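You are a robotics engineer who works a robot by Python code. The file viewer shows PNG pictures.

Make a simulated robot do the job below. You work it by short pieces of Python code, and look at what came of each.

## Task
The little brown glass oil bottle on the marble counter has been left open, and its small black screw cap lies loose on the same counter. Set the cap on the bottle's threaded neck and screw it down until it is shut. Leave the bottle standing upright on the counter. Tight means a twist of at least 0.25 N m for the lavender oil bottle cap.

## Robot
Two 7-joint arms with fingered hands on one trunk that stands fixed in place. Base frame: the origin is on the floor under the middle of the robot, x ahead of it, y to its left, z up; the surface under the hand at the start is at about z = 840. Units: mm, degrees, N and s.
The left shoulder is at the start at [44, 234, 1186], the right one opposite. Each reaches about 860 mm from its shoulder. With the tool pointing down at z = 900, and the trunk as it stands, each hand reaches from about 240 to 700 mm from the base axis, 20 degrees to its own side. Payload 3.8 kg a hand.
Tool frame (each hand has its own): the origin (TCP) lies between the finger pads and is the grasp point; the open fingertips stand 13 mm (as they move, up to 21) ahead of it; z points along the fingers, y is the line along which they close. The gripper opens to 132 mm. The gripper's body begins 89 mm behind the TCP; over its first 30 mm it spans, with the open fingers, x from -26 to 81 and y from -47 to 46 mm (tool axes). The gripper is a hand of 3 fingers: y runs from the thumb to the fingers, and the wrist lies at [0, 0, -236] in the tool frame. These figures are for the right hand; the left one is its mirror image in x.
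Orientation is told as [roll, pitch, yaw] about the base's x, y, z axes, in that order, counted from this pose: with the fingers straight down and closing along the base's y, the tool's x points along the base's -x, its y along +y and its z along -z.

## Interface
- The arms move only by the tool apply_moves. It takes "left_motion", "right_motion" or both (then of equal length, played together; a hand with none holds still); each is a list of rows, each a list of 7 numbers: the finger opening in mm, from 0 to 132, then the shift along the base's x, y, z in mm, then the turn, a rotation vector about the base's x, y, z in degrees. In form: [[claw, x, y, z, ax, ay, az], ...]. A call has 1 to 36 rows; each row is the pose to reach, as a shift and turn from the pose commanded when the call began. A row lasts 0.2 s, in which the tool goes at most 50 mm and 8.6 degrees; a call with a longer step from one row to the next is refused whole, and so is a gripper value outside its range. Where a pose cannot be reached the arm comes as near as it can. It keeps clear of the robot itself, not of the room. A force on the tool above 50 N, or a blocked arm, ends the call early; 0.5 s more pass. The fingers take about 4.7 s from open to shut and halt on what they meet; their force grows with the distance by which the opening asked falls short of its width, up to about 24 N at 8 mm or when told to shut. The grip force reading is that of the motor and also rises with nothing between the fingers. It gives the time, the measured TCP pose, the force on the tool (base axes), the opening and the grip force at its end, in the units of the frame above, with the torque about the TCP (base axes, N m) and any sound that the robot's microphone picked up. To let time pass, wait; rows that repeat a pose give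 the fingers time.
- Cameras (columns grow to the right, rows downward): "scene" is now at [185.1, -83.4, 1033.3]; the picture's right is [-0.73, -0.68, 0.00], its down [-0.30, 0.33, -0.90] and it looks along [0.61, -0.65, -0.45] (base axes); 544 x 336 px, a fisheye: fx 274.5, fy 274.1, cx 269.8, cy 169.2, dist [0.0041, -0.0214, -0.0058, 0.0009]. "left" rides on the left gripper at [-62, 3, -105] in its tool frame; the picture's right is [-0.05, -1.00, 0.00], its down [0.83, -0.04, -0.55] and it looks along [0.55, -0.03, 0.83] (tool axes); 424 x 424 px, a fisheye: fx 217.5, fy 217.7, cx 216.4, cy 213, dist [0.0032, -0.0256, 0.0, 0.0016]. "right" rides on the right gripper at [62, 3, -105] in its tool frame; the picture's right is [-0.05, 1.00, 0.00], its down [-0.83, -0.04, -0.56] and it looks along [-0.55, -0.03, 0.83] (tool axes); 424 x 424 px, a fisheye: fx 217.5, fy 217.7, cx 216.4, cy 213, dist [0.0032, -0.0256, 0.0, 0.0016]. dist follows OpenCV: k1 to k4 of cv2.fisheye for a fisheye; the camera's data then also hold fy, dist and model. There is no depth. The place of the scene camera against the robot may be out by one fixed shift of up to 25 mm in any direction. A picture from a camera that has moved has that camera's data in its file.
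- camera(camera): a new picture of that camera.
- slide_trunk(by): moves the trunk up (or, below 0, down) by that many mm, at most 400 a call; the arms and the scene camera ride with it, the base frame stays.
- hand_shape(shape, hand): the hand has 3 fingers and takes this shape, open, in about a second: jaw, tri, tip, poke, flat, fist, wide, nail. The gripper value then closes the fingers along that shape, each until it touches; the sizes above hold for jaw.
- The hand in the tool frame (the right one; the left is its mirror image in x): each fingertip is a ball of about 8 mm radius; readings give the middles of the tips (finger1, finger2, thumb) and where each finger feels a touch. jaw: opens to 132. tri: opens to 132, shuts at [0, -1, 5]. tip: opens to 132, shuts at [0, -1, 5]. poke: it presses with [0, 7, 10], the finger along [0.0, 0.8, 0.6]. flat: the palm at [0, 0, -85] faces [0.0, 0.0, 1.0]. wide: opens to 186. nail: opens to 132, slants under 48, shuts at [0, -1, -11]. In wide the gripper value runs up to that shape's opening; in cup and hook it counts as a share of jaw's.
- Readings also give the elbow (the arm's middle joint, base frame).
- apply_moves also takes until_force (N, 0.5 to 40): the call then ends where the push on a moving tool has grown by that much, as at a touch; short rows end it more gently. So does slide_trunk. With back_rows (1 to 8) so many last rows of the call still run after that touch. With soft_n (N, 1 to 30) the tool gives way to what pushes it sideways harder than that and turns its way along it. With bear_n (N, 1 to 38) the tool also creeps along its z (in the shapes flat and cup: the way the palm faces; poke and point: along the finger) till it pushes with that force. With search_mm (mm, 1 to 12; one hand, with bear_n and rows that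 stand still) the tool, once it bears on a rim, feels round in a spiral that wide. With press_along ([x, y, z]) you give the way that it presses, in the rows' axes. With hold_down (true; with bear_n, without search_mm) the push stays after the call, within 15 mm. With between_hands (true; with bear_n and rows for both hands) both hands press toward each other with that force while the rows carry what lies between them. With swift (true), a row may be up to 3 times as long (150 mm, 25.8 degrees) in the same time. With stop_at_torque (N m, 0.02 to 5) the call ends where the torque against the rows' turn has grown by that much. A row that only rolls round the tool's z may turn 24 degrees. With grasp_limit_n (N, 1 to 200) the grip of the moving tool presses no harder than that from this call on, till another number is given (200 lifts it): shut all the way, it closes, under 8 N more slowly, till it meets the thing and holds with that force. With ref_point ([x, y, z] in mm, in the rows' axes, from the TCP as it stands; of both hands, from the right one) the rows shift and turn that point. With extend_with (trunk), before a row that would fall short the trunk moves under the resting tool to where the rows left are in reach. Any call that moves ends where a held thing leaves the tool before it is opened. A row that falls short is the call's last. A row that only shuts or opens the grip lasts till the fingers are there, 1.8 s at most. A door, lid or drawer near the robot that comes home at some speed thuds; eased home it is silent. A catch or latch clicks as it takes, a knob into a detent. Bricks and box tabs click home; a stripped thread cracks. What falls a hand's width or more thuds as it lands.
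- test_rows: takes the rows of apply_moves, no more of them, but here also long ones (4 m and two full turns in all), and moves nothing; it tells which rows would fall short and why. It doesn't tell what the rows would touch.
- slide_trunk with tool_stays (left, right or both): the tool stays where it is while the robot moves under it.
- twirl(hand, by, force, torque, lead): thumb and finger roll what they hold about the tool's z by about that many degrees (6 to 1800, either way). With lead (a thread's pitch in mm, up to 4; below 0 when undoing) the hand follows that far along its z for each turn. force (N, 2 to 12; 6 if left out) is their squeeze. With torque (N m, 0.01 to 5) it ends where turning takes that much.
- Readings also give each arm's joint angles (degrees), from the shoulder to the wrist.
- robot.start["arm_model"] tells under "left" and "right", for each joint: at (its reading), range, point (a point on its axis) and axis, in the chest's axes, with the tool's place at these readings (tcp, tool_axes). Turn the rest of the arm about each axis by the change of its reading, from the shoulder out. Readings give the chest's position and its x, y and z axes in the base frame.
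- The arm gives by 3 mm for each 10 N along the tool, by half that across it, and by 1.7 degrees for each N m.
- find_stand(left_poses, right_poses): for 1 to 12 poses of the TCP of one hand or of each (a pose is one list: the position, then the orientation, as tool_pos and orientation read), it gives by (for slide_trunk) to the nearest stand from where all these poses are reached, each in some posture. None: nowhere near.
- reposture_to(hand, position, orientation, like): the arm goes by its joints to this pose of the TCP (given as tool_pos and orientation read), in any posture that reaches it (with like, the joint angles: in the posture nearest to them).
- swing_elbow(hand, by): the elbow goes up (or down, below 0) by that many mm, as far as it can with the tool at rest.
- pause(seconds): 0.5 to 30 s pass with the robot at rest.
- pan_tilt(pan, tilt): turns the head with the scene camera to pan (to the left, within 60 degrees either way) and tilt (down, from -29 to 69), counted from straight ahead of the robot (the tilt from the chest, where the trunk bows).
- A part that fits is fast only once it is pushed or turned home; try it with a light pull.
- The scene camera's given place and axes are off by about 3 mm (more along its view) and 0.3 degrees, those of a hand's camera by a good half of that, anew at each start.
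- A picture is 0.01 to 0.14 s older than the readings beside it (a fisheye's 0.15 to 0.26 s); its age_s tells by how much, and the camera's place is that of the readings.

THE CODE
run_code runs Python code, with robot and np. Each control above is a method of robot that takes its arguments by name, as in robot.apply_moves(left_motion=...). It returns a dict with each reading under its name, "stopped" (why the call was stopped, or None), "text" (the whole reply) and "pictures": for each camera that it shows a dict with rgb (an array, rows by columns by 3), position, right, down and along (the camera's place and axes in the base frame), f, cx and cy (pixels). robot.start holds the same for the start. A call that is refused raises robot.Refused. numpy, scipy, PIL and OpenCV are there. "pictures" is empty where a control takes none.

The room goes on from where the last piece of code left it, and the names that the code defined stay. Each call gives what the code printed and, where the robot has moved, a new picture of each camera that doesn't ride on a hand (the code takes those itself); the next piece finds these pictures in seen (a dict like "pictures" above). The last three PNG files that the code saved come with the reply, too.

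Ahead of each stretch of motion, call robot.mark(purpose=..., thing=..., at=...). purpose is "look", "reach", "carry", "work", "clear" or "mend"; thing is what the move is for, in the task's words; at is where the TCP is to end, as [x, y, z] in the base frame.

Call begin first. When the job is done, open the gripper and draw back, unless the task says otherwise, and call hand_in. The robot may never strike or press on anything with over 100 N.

Request:
begin()

```text
The code runs in /workdir/runs/start0.
clock: 0.0
left_tool_pos: [438.1, 30.3, 1097.2]
left_orientation: [0.0, 0.0, 0.1]
left_wrist_force: [0.2, -0.1, 0.6]
left_torque: [0.03, 0.0, 0.0]
left_width: 132.1
left_grasp_force: 0.0
left_shape: jaw
left_fingertips: [[-12.6, 73.9, 4.6], [12.2, 73.1, 3.7], [0.1, -74.8, 4.2]]
left_joint angles: [120.1, 45.5, -78.4, 93.7, -67.4, 92.2, -15.4]
left_elbow: [332.5, 309.8, 1311.2]
right_tool_pos: [347.8, -425.1, 1076.1]
right_orientation: [0.1, -0.1, 0.0]
right_wrist_force: [0.0, -0.3, -0.6]
right_torque: [0.03, -0.03, 0.0]
right_width: 132.1
right_grasp_force: 0.0
right_shape: jaw
right_fingertips: [[12.0, 73.7, 5.0], [-11.4, 74.2, 5.2], [-0.3, -75.0, 4.3]]
right_joint angles: [26.0, 112.1, -0.6, 111.7, -65.4, 93.0, 117.4]
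right_elbow: [70.2, -538.6, 1284.5]
trunk travel left (down, up): [-461.0, 21.0]
chest position: [1.0, -0.8, 1166.1]
chest axes: [[0.9756, 0.0, -0.2195], [0.0, 1.0, 0.0], [0.2195, 0.0, 0.9756]]
head pan, tilt: [-47.0, 26.5]
at 0 s; pictures: scene
```

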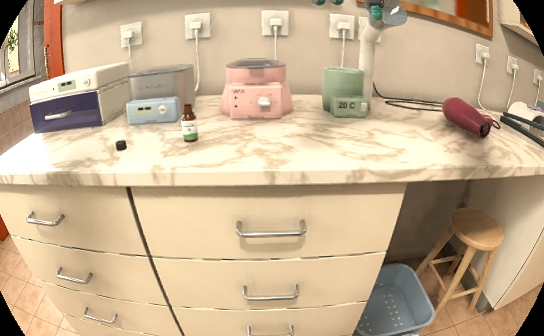

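```python
from PIL import Image
import cv2
print(robot.start.keys())
p=robot.start['pictures']['scene']
print({k:v for k,v in p.items() if k!='rgb'})
def save(p,name,crop=None,s=3):
    im=p['rgb']
    if crop: im=im[crop[1]:crop[3],crop[0]:crop[2]]
    Image.fromarray(cv2.resize(np.ascontiguousarray(im),None,fx=s,fy=s,interpolation=cv2.INTER_CUBIC)).save(name)
save(p,'scene.png',(90,80,230,170),8)
L=robot.camera(camera='left');R=robot.camera(camera='right')
print(L['text'])
pl=L['pictures']['left'];pr=R['pictures']['right']
for q in (pl,pr): print({k:v for k,v in q.items() if k!='rgb'})
save(pl,'l.png',s=2);save(pr,'r.png',s=2)
print(robot.start['arm_model'])
```

```text
dict_keys(['stopped', 'text', 'clock', 'left_tool_pos', 'left_orientation', 'left_wrist_force', 'left_torque', 'left_width', 'left_grasp_force', 'left_shape', 'left_fingertips', 'left_joint angles', 'left_elbow', 'right_tool_pos', 'right_orientation', 'right_wrist_force', 'right_torque', 'right_width', 'right_grasp_force', 'right_shape', 'right_fingertips', 'right_joint angles', 'right_elbow', 'trunk travel left (down, up)', 'chest position', 'chest axes', 'head pan, tilt', 'pictures', 'arm_model'])
{'position': array([ 185.1,  -83.4, 1033.3]), 'right': array([-0.7309, -0.6825,  0.    ]), 'down': array([-0.3041,  0.3256, -0.8953]), 'along': array([ 0.611 , -0.6544, -0.4455]), 'f': 274.5, 'cx': 269.8, 'cy': 169.2, 'fy': 274.1, 'dist': array([ 0.0041, -0.0214, -0.0058,  0.0009]), 'model': 'fisheye', 'age_s': 0.209}
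taken
{'position': array([ 499.9,   35. , 1202.9]), 'right': array([ 5.300e-02, -9.986e-01, -4.000e-04]), 'down': array([-0.8308, -0.0444,  0.5548]), 'along': array([-0.5541, -0.0291, -0.832 ]), 'f': 217.5, 'cx': 216.4, 'cy': 213.0, 'fy': 217.7, 'dist': array([ 0.0032, -0.0256,  0.    ,  0.0016]), 'model': 'fisheye', 'age_s': 0.225}
{'position': array([ 286.5, -422.4, 1182.6]), 'right': array([5.200e-02, 9.986e-01, 3.000e-04]), 'down': array([ 0.8302, -0.0433,  0.5557]), 'along': array([ 0.555 , -0.0286, -0.8313]), 'f': 217.5, 'cx': 216.4, 'cy': 213.0, 'fy': 217.7, 'dist': array([ 0.0032, -0.0256,  0.    ,  0.0016]), 'model': 'fisheye', 'age_s': 0.212}
{'left': {'at': [120.05, 45.46, -78.42, 93.7, -67.44, 92.18, -15.36], 'range': [[-66.0, 170.0], [-23.0, 147.0], [-147.0, 147.0], [2.0, 144.0], [-164.0, 164.0], [-115.0, 115.0], [-172.0, 172.0]], 'point': [[20.0, 173.9, 0.0], [37.7, 233.9, 29.2], [111.4, 265.0, 83.5], [292.3, 309.8, 214.2], [339.3, 225.8, 240.2], [390.2, 30.9, 259.7], [402.3, 30.8, 206.0]], 'axis': [[0.0, -0.9553, -0.2955], [-0.5008, -0.2558, 0.8269], [-0.7623, -0.3222, -0.5613], [0.5729, 0.0677, -0.8168], [-0.2513, 0.9631, -0.0965], [0.9403, 0.2666, 0.2118], [-0.2199, 0.0008, 0.9755]], 'slides': [False, False, False, False, False, False, False], 'tcp': [442.2, 30.7, 29.1], 'tool_axes': [[-0.9755, -0.0017, -0.2199], [-0.0015, 1.0, -0.0011], [0.2199, -0.0008, -0.9755]]}, 'right': {'at': [26.02, 112.1, -0.61, 111.66, -65.39, 92.97, 117.42], 'range': [[-66.0, 170.0], [-23.0, 147.0], [-147.0, 147.0], [2.0, 144.0], [-164.0, 164.0], [-115.0, 115.0], [-172.0, 172.0]], 'point': [[20.0, -173.9, 0.0], [29.0, -242.3, 2.0], [25.3, -332.2, 37.6], [43.6, -538.1, 132.7], [133.7, -518.5, 170.7], [306.4, -425.4, 220.3], [318.4, -425.4, 166.7]], 'axis': [[0.0, -0.9553, 0.2955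], [-0.8987, -0.1296, -0.419], [-0.0375, -0.9291, 0.3679], [-0.4274, 0.3477, 0.8345], [0.8534, 0.4599, 0.2454], [-0.4493, 0.8877, -0.101], [0.2197, 0.0002, -0.9756]], 'slides': [False, False, False, False, False, False, False], 'tcp': [358.3, -425.4, -10.2], 'tool_axes': [[-0.9756, 0.0, -0.2197], [0.0, 1.0, 0.0002], [0.2197, 0.0002, -0.9756]]}}
at 0 s; pictures: scene.png, l.png, r.png
```

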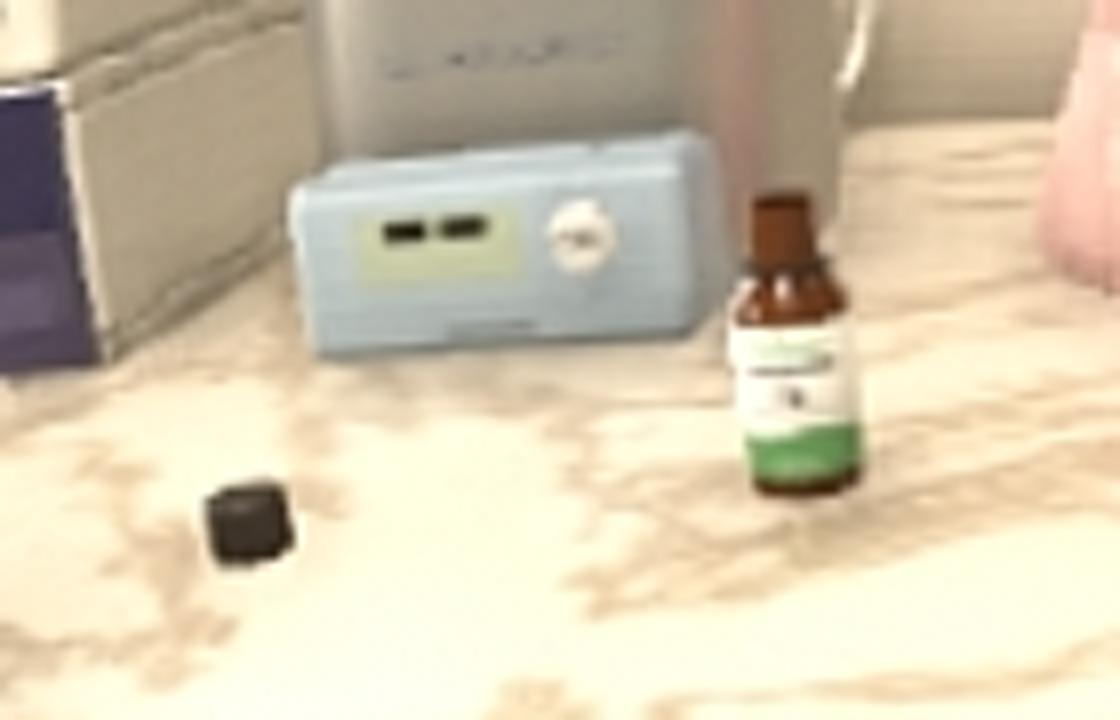

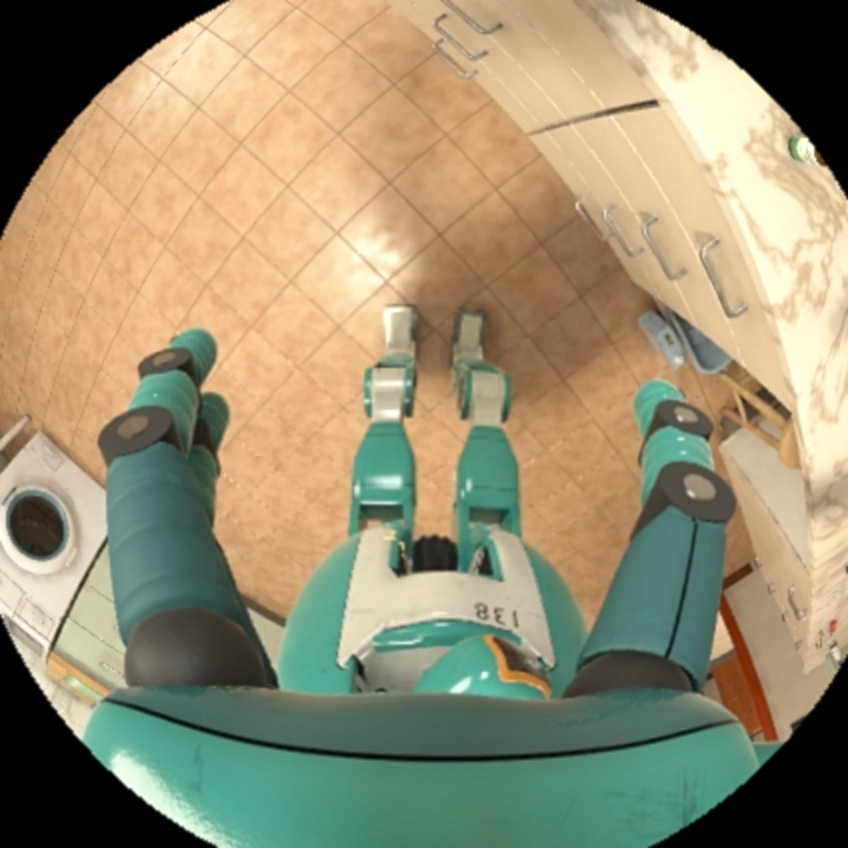

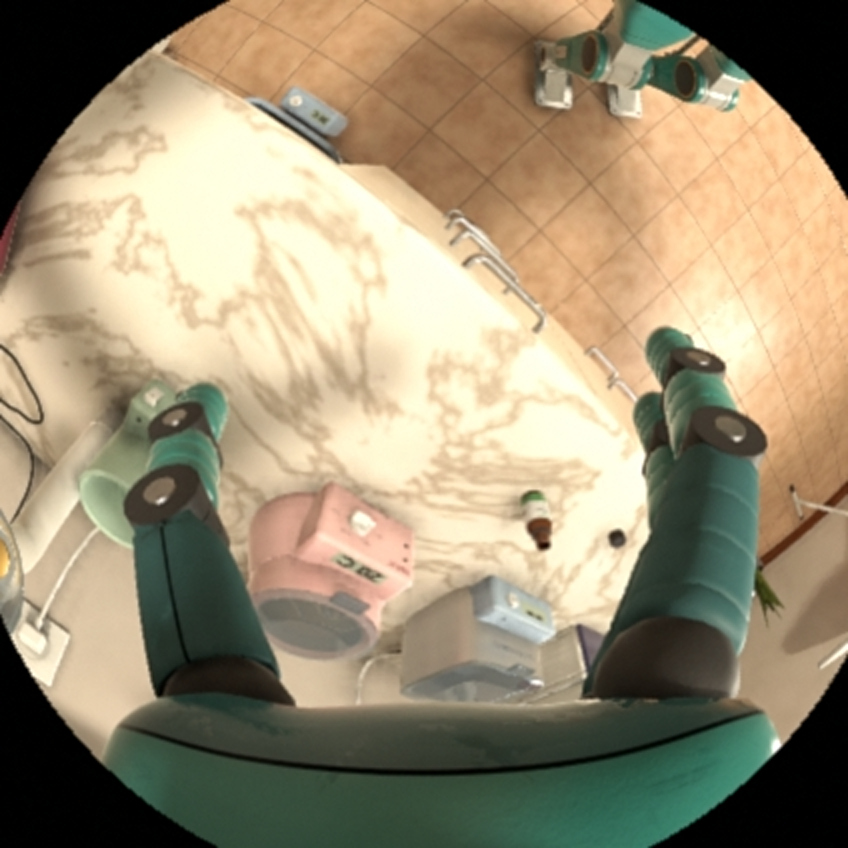

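```python
from scipy.spatial.transform import Rotation as Rot
from scipy.optimize import least_squares
np.set_printoptions(precision=2,suppress=True)
def ray(p,u,v):
    x=(u-p['cx'])/p['f'];y=(v-p['cy'])/p['fy']
    td=np.hypot(x,y);k=p['dist'];t=td
    for i in range(30):
        t=td/(1+k[0]*t**2+k[1]*t**4+k[2]*t**6+k[3]*t**8)
    d=np.cos(t)*np.array(p['along'])+np.sin(t)*(x*np.array(p['right'])+y*np.array(p['down']))/max(td,1e-9)
    return d/np.linalg.norm(d)
def proj(p,X):
    d=np.atleast_2d(X)-np.array(p['position'])
    x=d@p['right'];y=d@p['down'];z=d@p['along']
    r=np.hypot(x,y);t=np.arctan2(r,z);k=p['dist']
    td=t*(1+k[0]*t**2+k[1]*t**4+k[2]*t**6+k[3]*t**8)
    return np.stack([p['cx']+p['f']*td*x/r,p['cy']+p['fy']*td*y/r],-1)
def onz(p,u,v,z):
    d=ray(p,u,v);o=np.array(p['position']);return o+d*(z-o[2])/d[2]
def tri(obs):
    A=np.zeros((3,3));b=np.zeros(3)
    for p,u,v in obs:
        d=ray(p,u,v);M=np.eye(3)-np.outer(d,d);A+=M;b+=M@np.array(p['position'])
    X=np.linalg.solve(A,b)
    return X,[proj(p,X)[0]-[u,v] for p,u,v in obs]
ps=robot.start['pictures']['scene']
def c2(x,y,ox,oy,s): return (ox+(x+.5)/s-.5,oy+(y+.5)/s-.5)
print('cap',tri([(ps,*c2(249,522,90,80,8)),(pr,*c2(617,538,0,0,2))]))
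print('top',tri([(ps,*c2(780,197,90,80,8)),(pr,*c2(544,546,0,0,2))]))
print('base',tri([(ps,*c2(806,477,90,80,8)),(pr,*c2(533,501,0,0,2))]))
print(onz(ps,*c2(806,477,90,80,8),840),onz(ps,*c2(251,548,90,80,8),840))
for uv in [(0,176),(130,174),(270,172),(400,168),(520,163)]: print('edge',onz(ps,*uv,840))
for n,uv in dict(blueL=(129,124),blueR=(177,122),pinkL=(229,119),pinkR=(283,119),navyL=(35,133),navyR=(103,126),gL=(332,117),gR=(362,118)).items(): print(n,onz(ps,*uv,840))
save(pr,'r.png',(240,225,340,305),10)
save(ps,'scene.png',s=3)
```

```text
cap (array([ 683.61, -214.25,  861.35]), [array([3.34, 3.08]), array([2.16, 2.81])])
top (array([ 608.91, -329.26,  923.94]), [array([3.33, 3.  ]), array([2.43, 3.46])])
base (array([ 611.28, -329.32,  857.29]), [array([2.9 , 2.28]), array([1.82, 2.72])])
[ 670.29 -356.91  840.  ] [ 751.07 -224.9   840.  ]
edge [889.13  91.66 840.  ]
edge [ 608.54 -194.84  840.  ]
edge [ 443.33 -360.43  840.  ]
edge [ 288.96 -524.29  840.  ]
edge [  22.18 -814.11  840.  ]
blueL [ 928.67 -306.71  840.  ]
blueR [ 816.24 -404.45  840.  ]
pinkL [ 725.48 -508.12  840.  ]
pinkR [ 621.95 -600.57  840.  ]
navyL [1237.23  -18.2   840.  ]
navyR [ 995.07 -243.26  840.  ]
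gL [ 543.27 -711.97  840.  ]
gR [ 480.9  -771.58  840.  ]
at 0 s; pictures: r.png, scene.png
```

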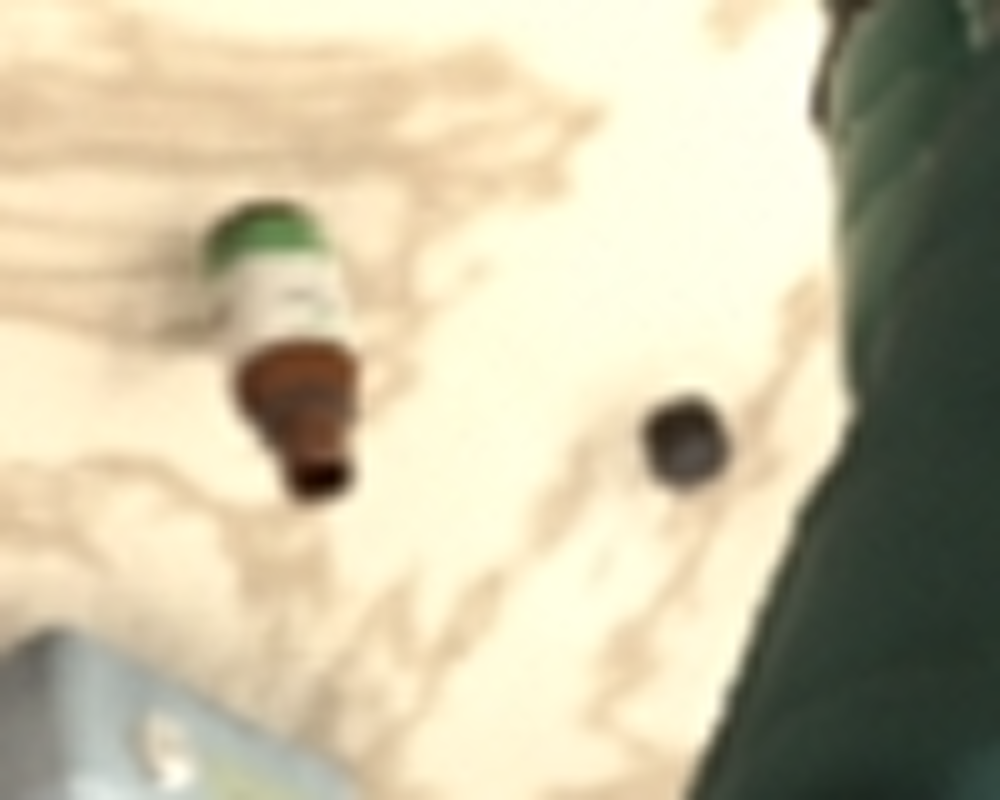

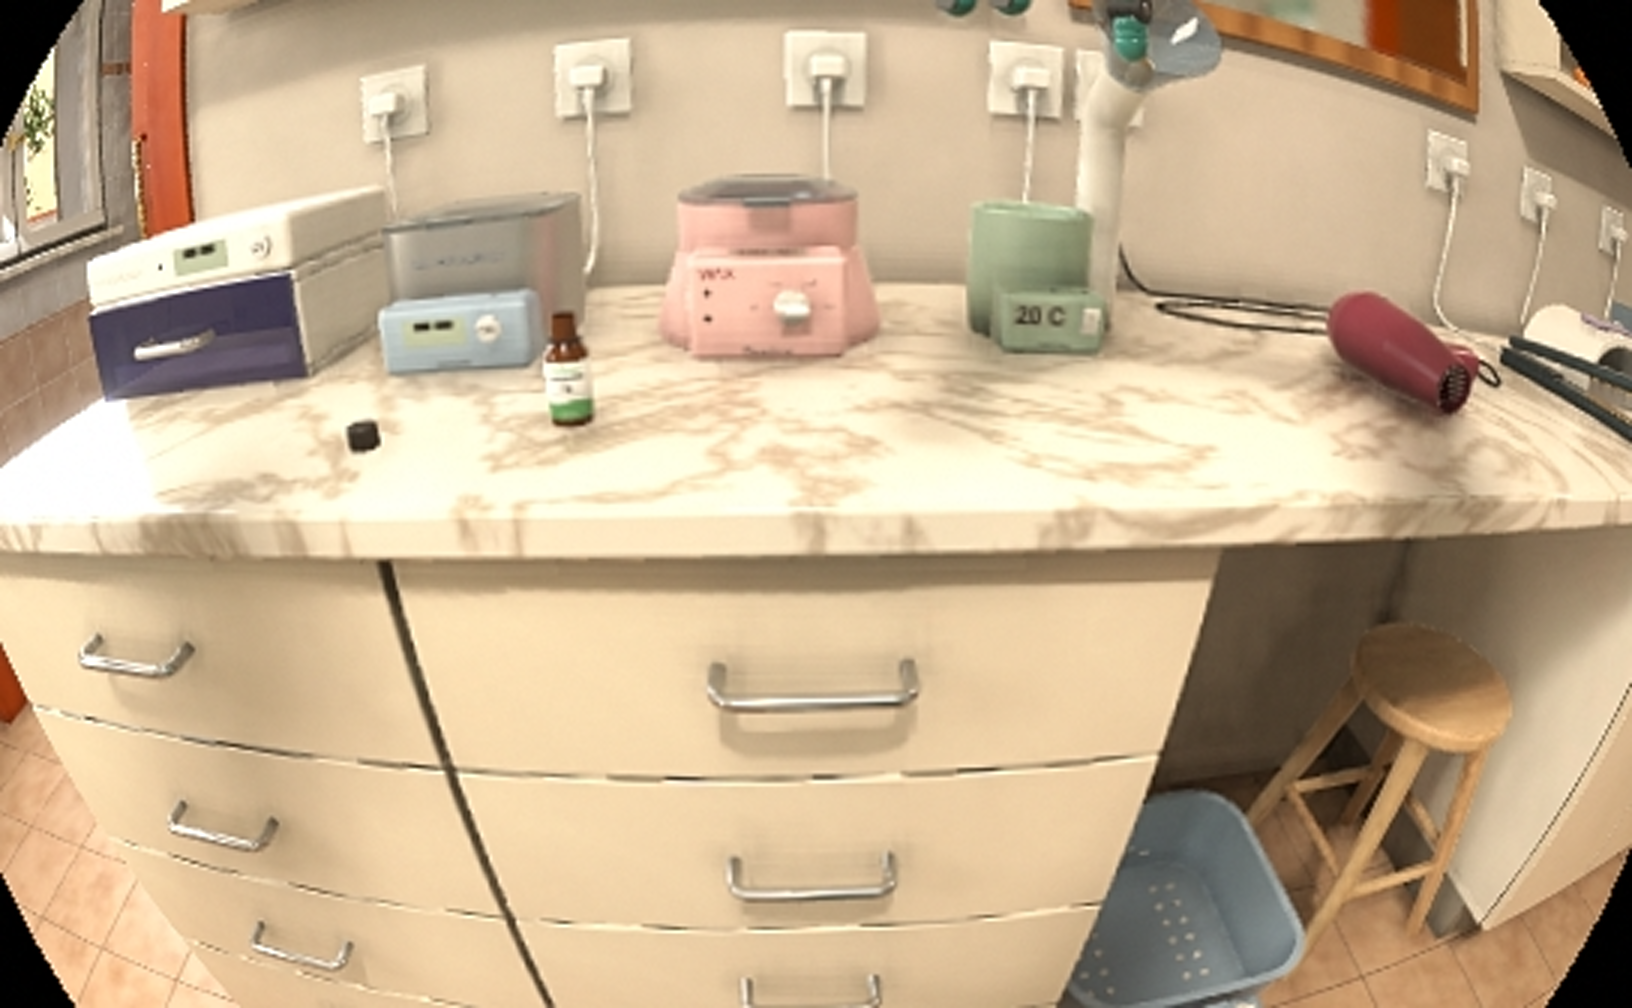

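```python
save(pl,'l.png',(370,45,424,100),14)
print(onz(pr,*c2(262,255,240,225,10),840),onz(pr,*c2(686,441,240,225,10),848))
print(tri([(pr,*c2(262,255,240,225,10)),(pl,*c2(799,149,0,0,2))]))
for n,uv in dict(blueL=(556,617),blueR=(488,578),pinkL=(413,538),pinkR=(332,483),e1=(170,55),e2=(350,178),e3=(540,340),e4=(630,420)).items(): print(n,onz(pr,*c2(*uv,0,0,2),840))
import inspect
print([m for m in dir(robot) if not m.startswith('_')])
```

```text
[ 618.96 -330.61  840.  ] [ 687.51 -215.16  848.  ]
(array([ 617.62, -331.09,  841.64]), [array([-0.02,  0.1 ]), array([-0.06,  0.06])])
blueL [ 877.69 -263.54  840.  ]
blueR [ 757.8  -374.85  840.  ]
pinkL [ 671.23 -466.18  840.  ]
pinkR [ 581.81 -545.67  840.  ]
e1 [ 131.63 -634.31  840.  ]
e2 [ 286.86 -485.27  840.  ]
e3 [ 430.57 -337.71  840.  ]
e4 [ 517.72 -235.85  840.  ]
['Refused', 'start']
at 0 s; pictures: l.png
```

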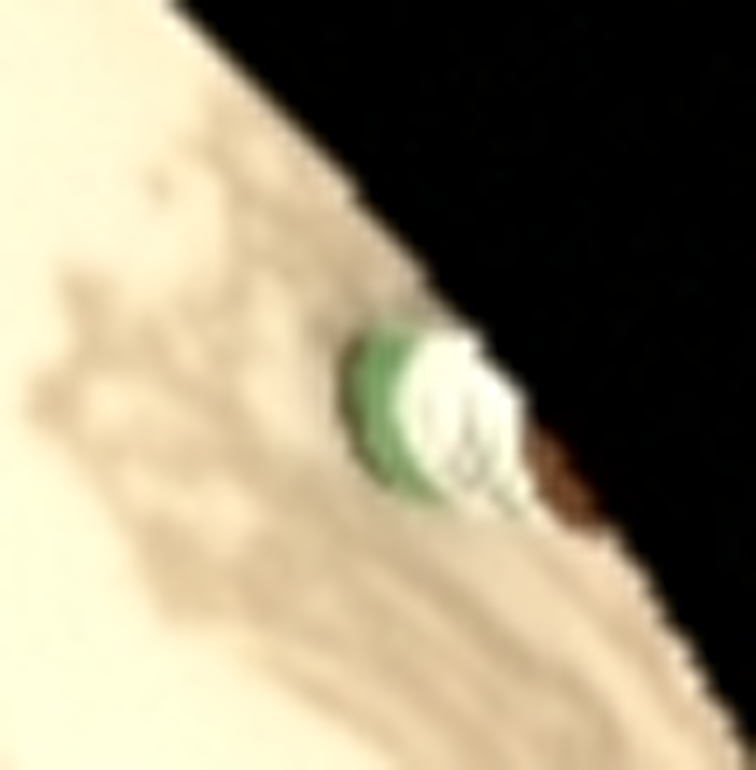

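```python
def fs(l=None,r=None):
    kw={}
    if l: kw['left_poses']=l
    if r: kw['right_poses']=r
    try:
        o=robot.find_stand(**kw);return o['text']
    except robot.Refused as e: return 'REF '+str(e)
for yaw in (0,45,90,135,180):
    print('R',yaw,fs(r=[[687,-215,852,0,0,yaw],[687,-215,940,0,0,yaw],[619,-331,915,0,0,yaw],[619,-331,960,0,0,yaw]]))
for pitch in (-85,-78,-70):
  for yaw in (-30,-45,-60):
    print('L',pitch,yaw,fs(l=[[619,-331,867,0,pitch,yaw]]))
```

```text
R 0 by: None
R 45 by: None
R 90 by: None
R 135 by: None
R 180 by: None
L -85 -30 by: -300.0
L -85 -45 by: -300.0
L -85 -60 by: -300.0
L -78 -30 by: -300.0
L -78 -45 by: -300.0
L -78 -60 by: -300.0
L -70 -30 by: -300.0
L -70 -45 by: -300.0
L -70 -60 by: -300.0
at 0 s; pictures: scene
```

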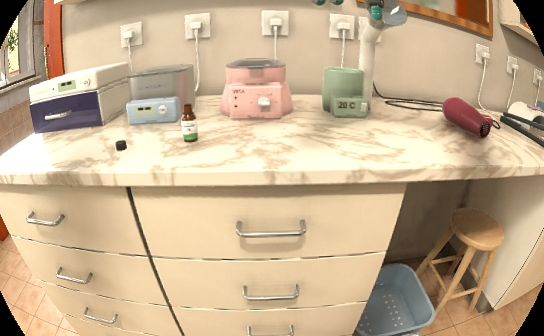

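```python
for P in ([687,-215,852],[687,-215,880],[687,-215,940],[619,-331,915],[619,-331,940],[619,-331,960]):
    print(P,[(pitch,yaw,fs(r=[P+[0,pitch,yaw]])) for pitch,yaw in ((0,0),(0,90),(0,180),(-10,0),(-20,0))])
rp=np.array(robot.start['right_tool_pos'])
for P in ([687,-215,852],[619,-331,915],[619,-331,950]):
    print(robot.test_rows(right_motion=[[132,*(np.array(P)-rp),0,0,0]])['text'])
lp=np.array(robot.start['left_tool_pos'])
rv=Rot.from_euler('xyz',[0,-78,-45],degrees=True).as_rotvec(degrees=True)
print(robot.test_rows(left_motion=[[132,*(np.array([619,-331,867])-lp),*rv]])['text'])
```

```text
[687, -215, 852] [(0, 0, 'by: None'), (0, 90, 'by: None'), (0, 180, 'by: None'), (-10, 0, 'by: -100.0'), (-20, 0, 'by: -100.0')]
[687, -215, 880] [(0, 0, 'by: None'), (0, 90, 'by: None'), (0, 180, 'by: None'), (-10, 0, 'by: -100.0'), (-20, 0, 'by: -100.0')]
[687, -215, 940] [(0, 0, 'by: None'), (0, 90, 'by: None'), (0, 180, 'by: None'), (-10, 0, 'by: -100.0'), (-20, 0, 'by: -100.0')]
[619, -331, 915] [(0, 0, 'by: -100.0'), (0, 90, 'by: -100.0'), (0, 180, 'by: -100.0'), (-10, 0, 'by: -100.0'), (-20, 0, 'by: -100.0')]
[619, -331, 940] [(0, 0, 'by: -100.0'), (0, 90, 'by: -100.0'), (0, 180, 'by: -100.0'), (-10, 0, 'by: -100.0'), (-20, 0, 'by: -100.0')]
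[619, -331, 960] [(0, 0, 'by: -100.0'), (0, 90, 'by: -100.0'), (0, 180, 'by: -100.0'), (-10, 0, 'by: -100.0'), (-20, 0, 'by: -100.0')]
right hand would fall short: row 1 (row 1: the arm is stretched; short by 32.0 mm and 0.0 degrees; the last pose is in reach with the trunk moved by -50.0 mm; with extend_with the robot looks for a place from which the rows are in reach)
right fingertips at the last pose, as now bent (base frame): [[675.0, -141.0, 848.0], [699.0, -141.0, 848.0], [687.0, -290.0, 849.0]]
every row is in reach
right fingertips at the last pose, as now bent (base frame): [[607.0, -257.0, 911.0], [631.0, -257.0, 911.0], [619.0, -406.0, 912.0]]
every row is in reach
right fingertips at the last pose, as now bent (base frame): [[607.0, -257.0, 946.0], [631.0, -257.0, 946.0], [619.0, -406.0, 947.0]]
left hand would fall short: row 1 (row 1: joint 5 at its end (1 is at the shoulder); short by 89.0 mm and 17.0 degrees; the last pose is in reach with the trunk moved by -100.0 mm; with extend_with the robot looks for a place from which the rows are in reach)
left fingertips at the last pose, as now bent (base frame): [[677.0, -283.0, 877.0], [674.0, -280.0, 854.0], [569.0, -386.0, 866.0]]
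at 0 s; pictures: scene
```

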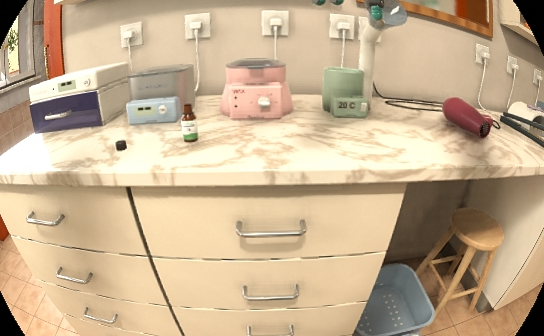

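```python
import re
def short(t): return t.split('\n')[0].replace('with extend_with the robot looks for a place from which the rows are in reach','')[-170:]
for z in (852,900,950):
  for x in (660,680,690,700,710,720,740,760):
    print(z,x,short(robot.test_rows(right_motion=[[132,*(np.array([x,-215,z])-rp),0,0,0]])['text']))
for pitch in (-85,-78,-70):
  for yaw in (-30,-45,-60):
    rv=Rot.from_euler('xyz',[0,pitch,yaw],degrees=True).as_rotvec(degrees=True)
    print(pitch,yaw,short(robot.test_rows(left_motion=[[132,*(np.array([619,-331,867])-lp),*rv]])['text']))
```

```text
852 660 every row is in reach
852 680 right hand would fall short: row 1 (row 1: the arm is stretched; short by 24.0 mm and 0.0 degrees; the last pose is in reach with the trunk moved by -50.0 mm; )
852 690 right hand would fall short: row 1 (row 1: the arm is stretched; short by 36.0 mm and 0.0 degrees; the last pose is in reach with the trunk moved by -50.0 mm; )
852 700 right hand would fall short: row 1 (row 1: the arm is stretched; short by 47.0 mm and 0.0 degrees; the last pose is in reach with the trunk moved by -100.0 mm; )
852 710 right hand would fall short: row 1 (row 1: the arm is stretched; short by 59.0 mm and 0.0 degrees; the last pose is in reach with the trunk moved by -100.0 mm; )
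852 720 right hand would fall short: row 1 (row 1: the arm is stretched; short by 70.0 mm and 0.0 degrees; the last pose is in reach with the trunk moved by -150.0 mm; )
852 740 right hand would fall short: row 1 (row 1: the arm is stretched; short by 95.0 mm and 0.0 degrees; no clear posture reaches the last pose from here; )
852 760 right hand would fall short: row 1 (row 1: the arm is stretched; short by 117.0 mm and 0.0 degrees; no clear posture reaches the last pose from here; )
900 660 every row is in reach
900 680 right hand would fall short: row 1 (row 1: the arm is stretched; short by 17.0 mm and 0.0 degrees; the last pose is in reach with the trunk moved by -50.0 mm; )
900 690 right hand would fall short: row 1 (row 1: the arm is stretched; short by 29.0 mm and 0.0 degrees; the last pose is in reach with the trunk moved by -50.0 mm; )
900 700 right hand would fall short: row 1 (row 1: the arm is stretched; short by 42.0 mm and 0.0 degrees; the last pose is in reach with the trunk moved by -100.0 mm; )
900 710 right hand would fall short: row 1 (row 1: the arm is stretched; short by 52.0 mm and 0.0 degrees; the last pose is in reach with the trunk moved by -100.0 mm; )
900 720 ched; short by 65.0 mm and 0.0 degrees; no clear posture reaches the last pose from here; it does with the tool turned by [0.0, -30.0, 0.0] degrees about the base axes; )
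900 740 right hand would fall short: row 1 (row 1: the arm is stretched; short by 88.0 mm and 0.0 degrees; no clear posture reaches the last pose from here; )
900 760 right hand would fall short: row 1 (row 1: the arm is stretched; short by 112.0 mm and 0.0 degrees; no clear posture reaches the last pose from here; )
950 660 every row is in reach
950 680 right hand would fall short: row 1 (row 1: the arm is stretched; short by 15.0 mm and 0.0 degrees; the last pose is in reach with the trunk moved by -50.0 mm; )
950 690 right hand would fall short: row 1 (row 1: the arm is stretched; short by 27.0 mm and 0.0 degrees; the last pose is in reach with the trunk moved by -50.0 mm; )
950 700 right hand would fall short: row 1 (row 1: the arm is stretched; short by 39.0 mm and 0.0 degrees; the last pose is in reach with the trunk moved by -100.0 mm; )
950 710 ched; short by 52.0 mm and 0.0 degrees; no clear posture reaches the last pose from here; it does with the tool turned by [0.0, -30.0, 0.0] degrees about the base axes; )
950 720 ched; short by 63.0 mm and 0.0 degrees; no clear posture reaches the last pose from here; it does with the tool turned by [0.0, -30.0, 0.0] degrees about the base axes; )
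950 740 ched; short by 86.0 mm and 0.0 degrees; no clear posture reaches the last pose from here; it does with the tool turned by [0.0, -30.0, 0.0] degrees about the base axes; )
950 760 right hand would fall short: row 1 (row 1: the arm is stretched; short by 110.0 mm and 0.0 degrees; no clear posture reaches the last pose from here; )
-85 -30 d fall short: row 1 (row 1: joint 2, 5 at its end (1 is at the shoulder); short by 31.0 mm and 6.0 degrees; the last pose is in reach with the trunk moved by -150.0 mm; )
-85 -45 ld fall short: row 1 (row 1: joint 5 at its end (1 is at the shoulder); short by 120.0 mm and 24.0 degrees; the last pose is in reach with the trunk moved by -100.0 mm; )
-85 -60 left hand would fall short: row 1 (row 1: the arm is stretched; short by 23.0 mm and 5.0 degrees; the last pose is in reach with the trunk moved by -100.0 mm; )
-78 -30 d fall short: row 1 (row 1: joint 2, 5 at its end (1 is at the shoulder); short by 21.0 mm and 4.0 degrees; the last pose is in reach with the trunk moved by -100.0 mm; )
-78 -45 uld fall short: row 1 (row 1: joint 5 at its end (1 is at the shoulder); short by 89.0 mm and 17.0 degrees; the last pose is in reach with the trunk moved by -100.0 mm; )
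-78 -60 left hand would fall short: row 1 (row 1: the arm is stretched; short by 18.0 mm and 4.0 degrees; the last pose is in reach with the trunk moved by -100.0 mm; )
-70 -30 d fall short: row 1 (row 1: joint 2, 5 at its end (1 is at the shoulder); short by 17.0 mm and 3.0 degrees; the last pose is in reach with the trunk moved by -100.0 mm; )
-70 -45 ould fall short: row 1 (row 1: joint 5 at its end (1 is at the shoulder); short by 34.0 mm and 6.0 degrees; the last pose is in reach with the trunk moved by -100.0 mm; )
-70 -60 left hand would fall short: row 1 (row 1: the arm is stretched; short by 17.0 mm and 3.0 degrees; the last pose is in reach with the trunk moved by -100.0 mm; )
at 0 s; pictures: scene
```

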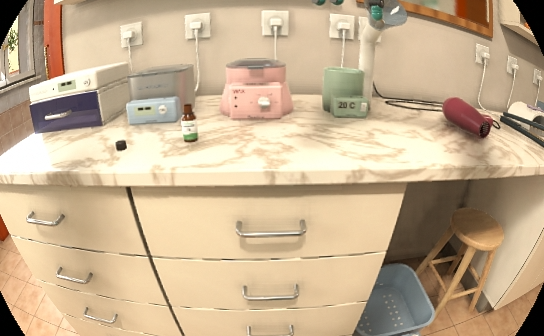

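```python
robot.mark(purpose='reach',thing='black screw cap',at=[348,-425,946])
o=robot.slide_trunk(by=-130)
print(o['text'])
pr1=robot.camera(camera='right')['pictures']['right'];pl1=robot.camera(camera='left')['pictures']['left']
save(pr1,'r.png',s=2);save(pl1,'l.png',s=2)
```

```text
clock: 2.8
left_tool_pos: [437.8, 31.1, 968.3]
left_orientation: [0.1, -0.1, 0.1]
left_wrist_force: [0.5, -0.2, -0.2]
left_torque: [-0.01, -0.01, -0.02]
left_width: 132.1
left_grasp_force: 0.1
left_shape: jaw
left_fingertips: [[-12.6, 73.9, 4.6], [12.2, 73.1, 3.7], [0.1, -74.8, 4.2]]
left_joint angles: [124.4, 46.2, -56.1, 103.6, -75.1, 108.9, -0.7]
left_elbow: [407.9, 310.8, 1100.9]
right_tool_pos: [348.9, -425.3, 948.2]
right_orientation: [0.1, 0.0, -0.1]
right_wrist_force: [-0.7, 0.1, 0.0]
right_torque: [0.01, -0.01, 0.0]
right_width: 132.1
right_grasp_force: 0.2
right_shape: jaw
right_fingertips: [[12.0, 73.7, 5.0], [-11.4, 74.2, 5.2], [-0.3, -75.0, 4.3]]
right_joint angles: [56.4, 146.7, -33.7, 120.2, -43.7, 70.3, 98.7]
right_elbow: [61.2, -451.5, 1262.9]
trunk travel left (down, up): [-331.0, 151.0]
chest position: [48.7, 0.7, 1030.9]
chest axes: [[0.8609, 0.0, -0.5088], [0.0, 1.0, 0.0], [0.5088, 0.0, 0.8609]]
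head pan, tilt: [-40.2, 26.5]
at 3 s; pictures: scene, r.png, l.png
```

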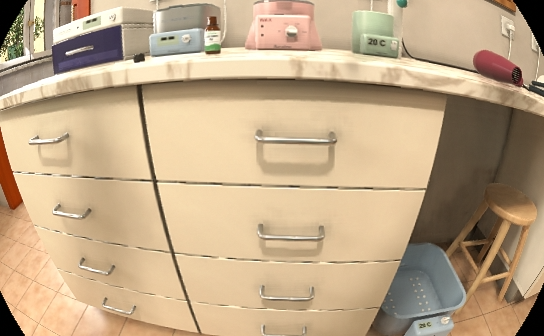

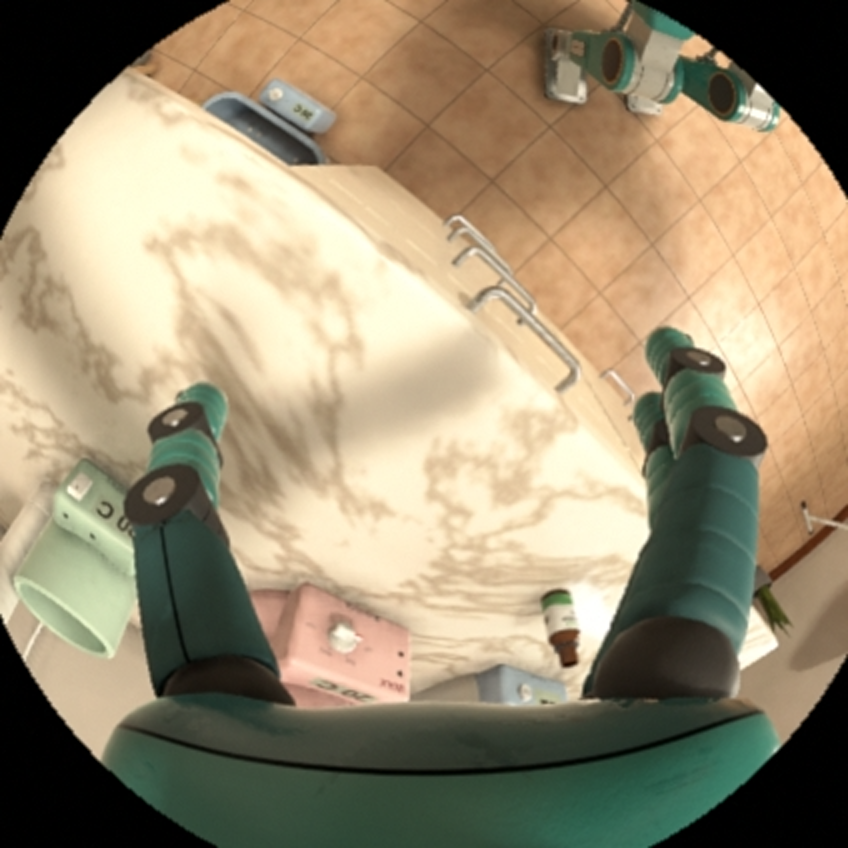

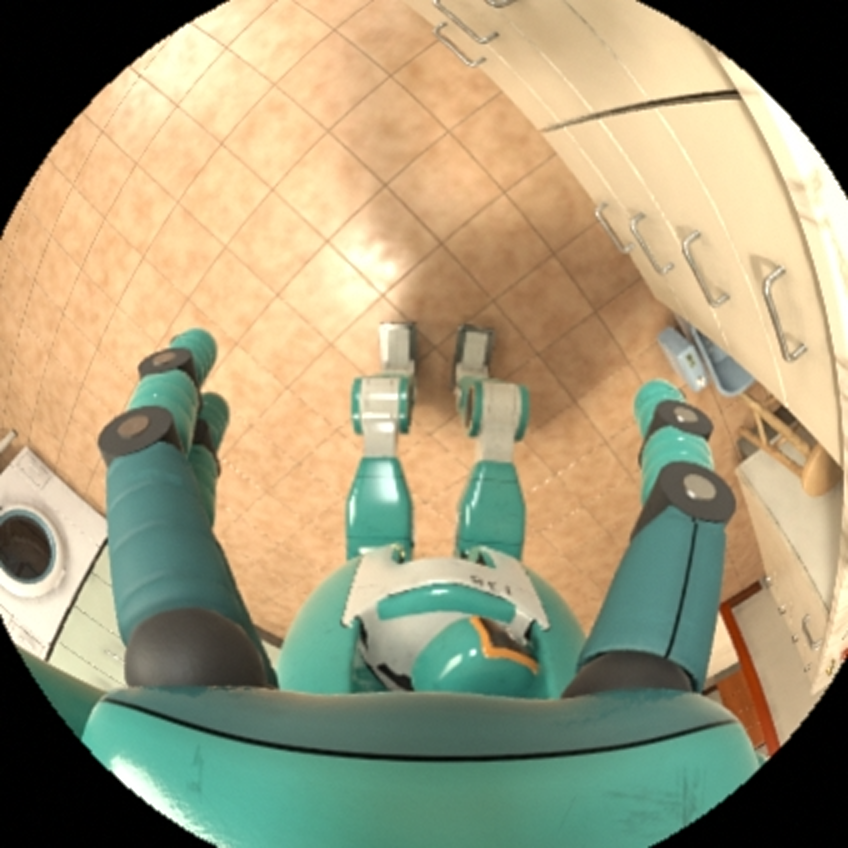

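```python
robot.mark(purpose='look',thing='oil bottle and cap',at=[349,-425,948])
o=robot.pan_tilt(pan=-28,tilt=-12)
st=o
print(o['text'])
ps1=robot.camera(camera='scene')['pictures']['scene'];print({k:v for k,v in ps1.items() if k!='rgb'})
R0=np.diag([-1.,1,-1])
def E(e): return Rot.from_euler('xyz',e,degrees=True)
def Rtool(e): return E(e).as_matrix()@R0
def row(s,hand,P,e,w):
    return [float(w),*map(float,np.array(P)-np.array(s[hand+'_tool_pos'])),*map(float,(E(e)*E(s[hand+'_orientation']).inv()).as_rotvec(degrees=True))]
def ease(n):
    t=np.arange(1,n+1)/n
    v=np.minimum(1,np.minimum((np.arange(n)+.7)/2.5,(n-np.arange(n)-.3)/2.5));return np.cumsum(v)/v.sum()
def path(s,hand,P,e,w,n,via=None,w0=None):
    P0=np.array(s[hand+'_tool_pos']);P=np.array(P,float)
    rv=(E(e)*E(s[hand+'_orientation']).inv()).as_rotvec(degrees=True)
    rows=[]
    for t in ease(n):
        X=P0+(P-P0)*t if via is None else (1-t)**2*P0+2*t*(1-t)*np.array(via)+t*t*P
        rows.append([float(w),*map(float,X-P0),*map(float,rv*t)])
    return rows
rows=path(st,'right',[687,-215,905],[0,0,120],50,18,via=[640,-200,990])+[row(st,'right',P,[0,0,120],50) for P in ([687,-215,853],[687,-215,900],[660,-260,945],[619,-331,945],[619,-331,912])]+[row(st,'right',[619,-331,912],[0,0,y],50) for y in (80,40,0,-40)]
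print(robot.test_rows(right_motion=rows)['text'])
for pitch in (-85,-80,-75):
  for yaw in (-40,-50,-60,-70):
    e=[0,pitch,yaw];G=np.array([619,-331,868]);zt=Rtool(e)[:,2]
    rows=path(st,'left',G-90*zt,e,70,16)+[row(st,'left',G-d*zt,e,70) for d in (60,30,0,-10)]
    print(pitch,yaw,robot.test_rows(left_motion=rows)['text'].split('\n')[0])
```

```text
clock: 4.1
left_tool_pos: [437.8, 31.2, 968.1]
left_orientation: [0.1, -0.1, 0.1]
left_wrist_force: [0.8, 0.3, 0.5]
left_torque: [0.02, 0.03, 0.01]
left_width: 132.1
left_grasp_force: 0.0
left_shape: jaw
left_fingertips: [[-12.6, 73.9, 4.6], [12.2, 73.1, 3.7], [0.1, -74.8, 4.2]]
left_joint angles: [124.4, 46.2, -56.2, 103.6, -75.1, 108.9, -0.7]
left_elbow: [406.4, 311.0, 1098.9]
right_tool_pos: [348.9, -425.3, 948.0]
right_orientation: [0.1, 0.1, -0.1]
right_wrist_force: [-0.8, -0.3, -0.2]
right_torque: [-0.01, 0.05, -0.03]
right_width: 132.1
right_grasp_force: 0.0
right_shape: jaw
right_fingertips: [[12.0, 73.7, 5.0], [-11.4, 74.2, 5.2], [-0.3, -75.0, 4.3]]
right_joint angles: [56.4, 146.7, -33.7, 120.2, -43.7, 70.3, 98.8]
right_elbow: [61.2, -451.5, 1262.9]
trunk travel left (down, up): [-331.0, 151.0]
chest position: [48.6, 0.7, 1030.9]
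chest axes: [[0.8609, 0.0, -0.5088], [0.0, 1.0, 0.0], [0.5088, 0.0, 0.8609]]
head pan, tilt: [-28.1, 0.0]
cut short: leg 1
{'position': array([190.5, -54.1, 928.6]), 'right': array([-0.47, -0.88,  0.  ]), 'down': array([ 0., -0., -1.]), 'along': array([ 0.88, -0.47,  0.  ]), 'f': 274.5, 'cx': 269.8, 'cy': 169.2, 'fy': 274.1, 'dist': array([ 0.  , -0.02, -0.01,  0.  ]), 'model': 'fisheye', 'age_s': 0.229}
every row is in reach
right fingertips at the last pose, as now bent (base frame): [[656.0, -267.0, 906.0], [675.0, -282.0, 906.0], [570.0, -389.0, 907.0]]
-85 -40 left hand would fall short: row 17, 18, 19, 20 (row 17: joint 3, 5 at its end (1 is at the shoulder); short by 20.0 mm and 1.0 degrees; another posture of the arm reaches the last pose; with extend_with the robot looks for a place from which the rows are in reach)
-85 -50 left hand would fall short: row 13, 14, 15, 16, 17, 18, 19, 20 (row 13: joint 5 at its end (1 is at the shoulder); short by 21.0 mm and 6.0 degrees; another posture of the arm reaches the last pose; with extend_with the robot looks for a place from which the rows are in reach)
-85 -60 every row is in reach
-85 -70 every row is in reach
-80 -40 left hand would fall short: row 15, 16 (row 15: joint 1, 5 at its end (1 is at the shoulder); short by 8.0 mm and 2.0 degrees; another posture of the arm reaches the last pose; with extend_with the robot looks for a place from which the rows are in reach)
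-80 -50 left hand would fall short: row 14, 15, 16, 17, 18, 19, 20 (row 14: joint 5 at its end (1 is at the shoulder); short by 22.0 mm and 7.0 degrees; another posture of the arm reaches the last pose; with extend_with the robot looks for a place from which the rows are in reach)
-80 -60 every row is in reach
-80 -70 every row is in reach
-75 -40 left hand would fall short: row 16 (row 16: joint 5 at its end (1 is at the shoulder); short by 5.0 mm and 1.0 degrees; another posture of the arm reaches the last pose; with extend_with the robot looks for a place from which the rows are in reach)
-75 -50 left hand would fall short: row 15, 16, 17, 18, 19, 20 (row 15: joint 5 at its end (1 is at the shoulder); short by 15.0 mm and 4.0 degrees; another posture of the arm reaches the last pose; with extend_with the robot looks for a place from which the rows are in reach)
-75 -60 every row is in reach
-75 -70 every row is in reach
at 4 s; pictures: scene
```

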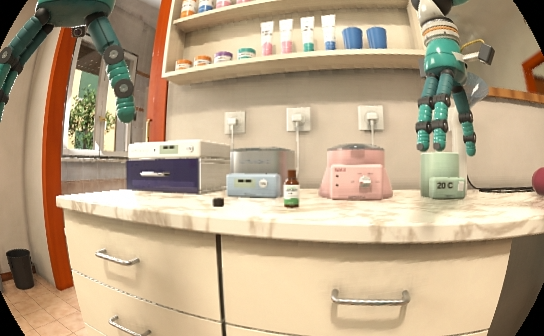

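```python
robot.mark(purpose='reach',thing='black screw cap',at=[687,-215,852])
st=robot.hand_shape(shape='tip',hand='right')
def show(s,h):
    print('stopped',s['stopped'],'clock',s['clock'])
    for l in s['text'].split('\n'):
        k=l.split(':')[0]
        if k.startswith(('left','right')) and not k.startswith(h): continue
        if k in('clock','chest axes','head pan, tilt','trunk travel left (down, up)'): continue
        print('  ',l)
show(st,'right')
save(ps1,'s.png',(200,155,320,220),10)
save(pr1,'r1.png',(250,280,320,350),12)
q=robot.camera(camera='right')['pictures']['right'];save(q,'r.png',s=2)
```

```text
stopped None clock 5.0
   right_tool_pos: [348.9, -425.3, 947.9]
   right_orientation: [0.1, 0.1, -0.1]
   right_wrist_force: [-0.4, 0.2, 0.1]
   right_torque: [-0.03, 0.0, -0.02]
   right_width: 132.1
   right_grasp_force: 0.1
   right_shape: tip
   right_fingertips: [[12.0, 73.7, 5.0], [-11.4, 74.2, 5.2], [-0.3, -75.0, 4.3]]
   right_joint angles: [56.4, 146.7, -33.7, 120.2, -43.7, 70.3, 98.8]
   right_elbow: [61.2, -451.5, 1262.9]
   chest position: [48.6, 0.7, 1030.9]
at 5 s; pictures: scene, s.png, r1.png, r.png
```

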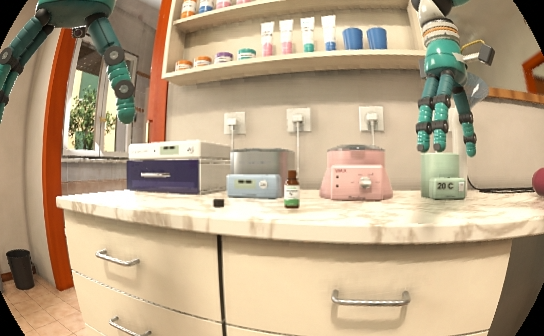

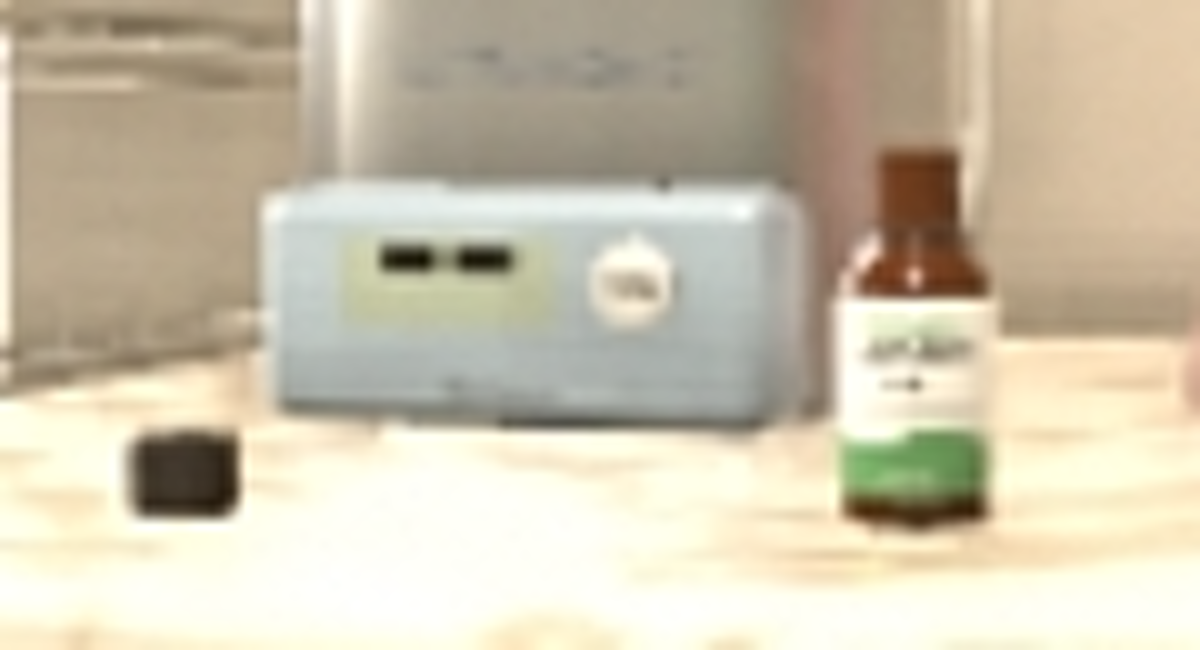

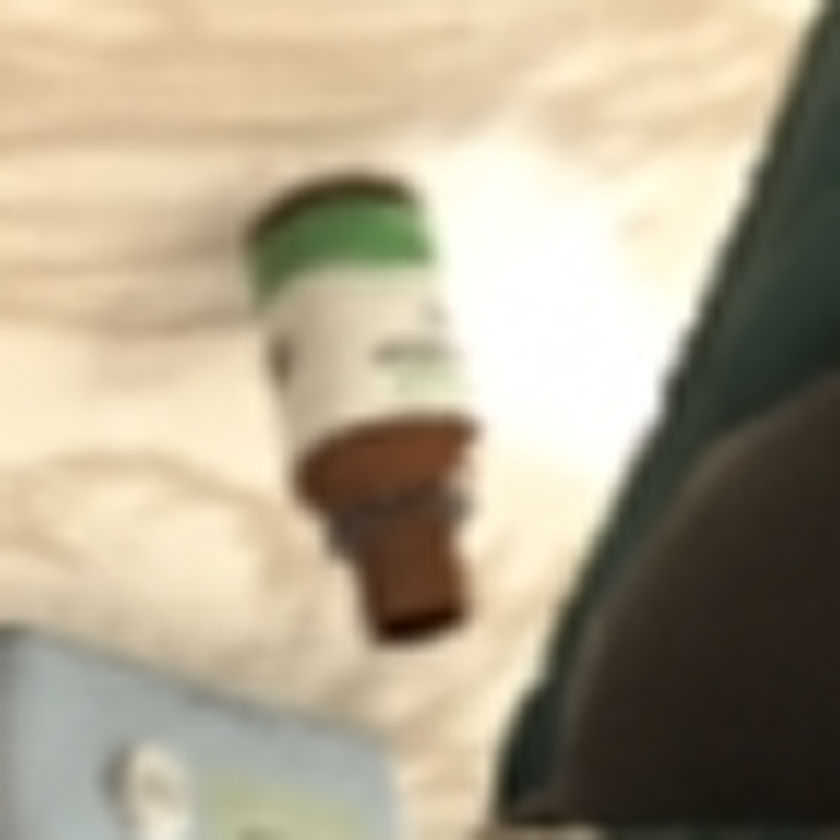

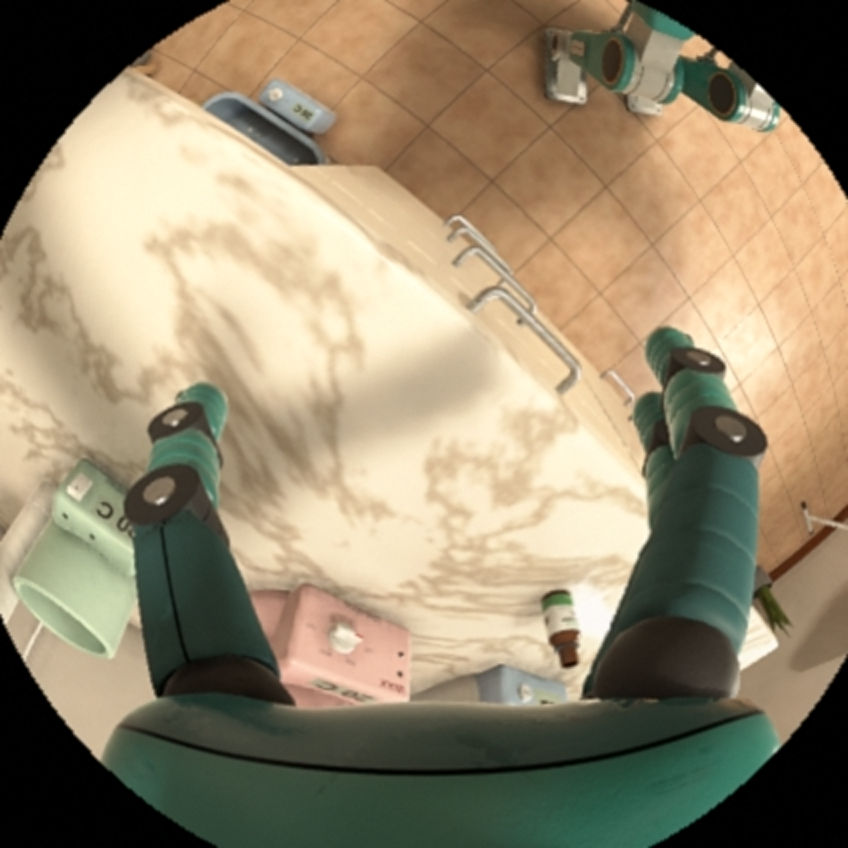

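```python
robot.mark(purpose='reach',thing='black screw cap',at=[687,-215,895])
rows=path(st,'right',[687,-215,895],[0,0,120],46,17,via=[610,-200,970])
print(robot.test_rows(right_motion=rows)['text'])
st=robot.apply_moves(right_motion=rows)
show(st,'right')
import time
def cam(n):
    return robot.camera(camera=n)['pictures'][n]
pr2=cam('right');pr2=cam('right');save(pr2,'r.png',s=2)
```

```text
every row is in reach
right fingertips at the last pose, as now bent (base frame): [[628.0, -263.0, 889.0], [616.0, -242.0, 889.0], [751.0, -177.0, 890.0]]
stopped None clock 11.1
   right_tool_pos: [685.9, -215.7, 893.9]
   right_orientation: [0.0, 0.0, 120.2]
   right_wrist_force: [1.2, -0.4, 0.2]
   right_torque: [0.02, -0.01, 0.05]
   right_width: 44.9
   right_grasp_force: 0.1
   right_shape: tip
   right_fingertips: [[11.8, 30.7, 6.7], [-12.6, 31.2, 6.0], [0.5, -33.0, 4.3]]
   right_joint angles: [126.9, 47.6, -85.8, 44.7, -77.4, 94.2, -5.5]
   right_elbow: [406.2, -315.0, 1104.0]
   right joints allow a turn about the tool's z of: [180.0, -160.0]
   chest position: [50.4, -0.4, 1030.4]
at 11 s; pictures: scene, r.png
```

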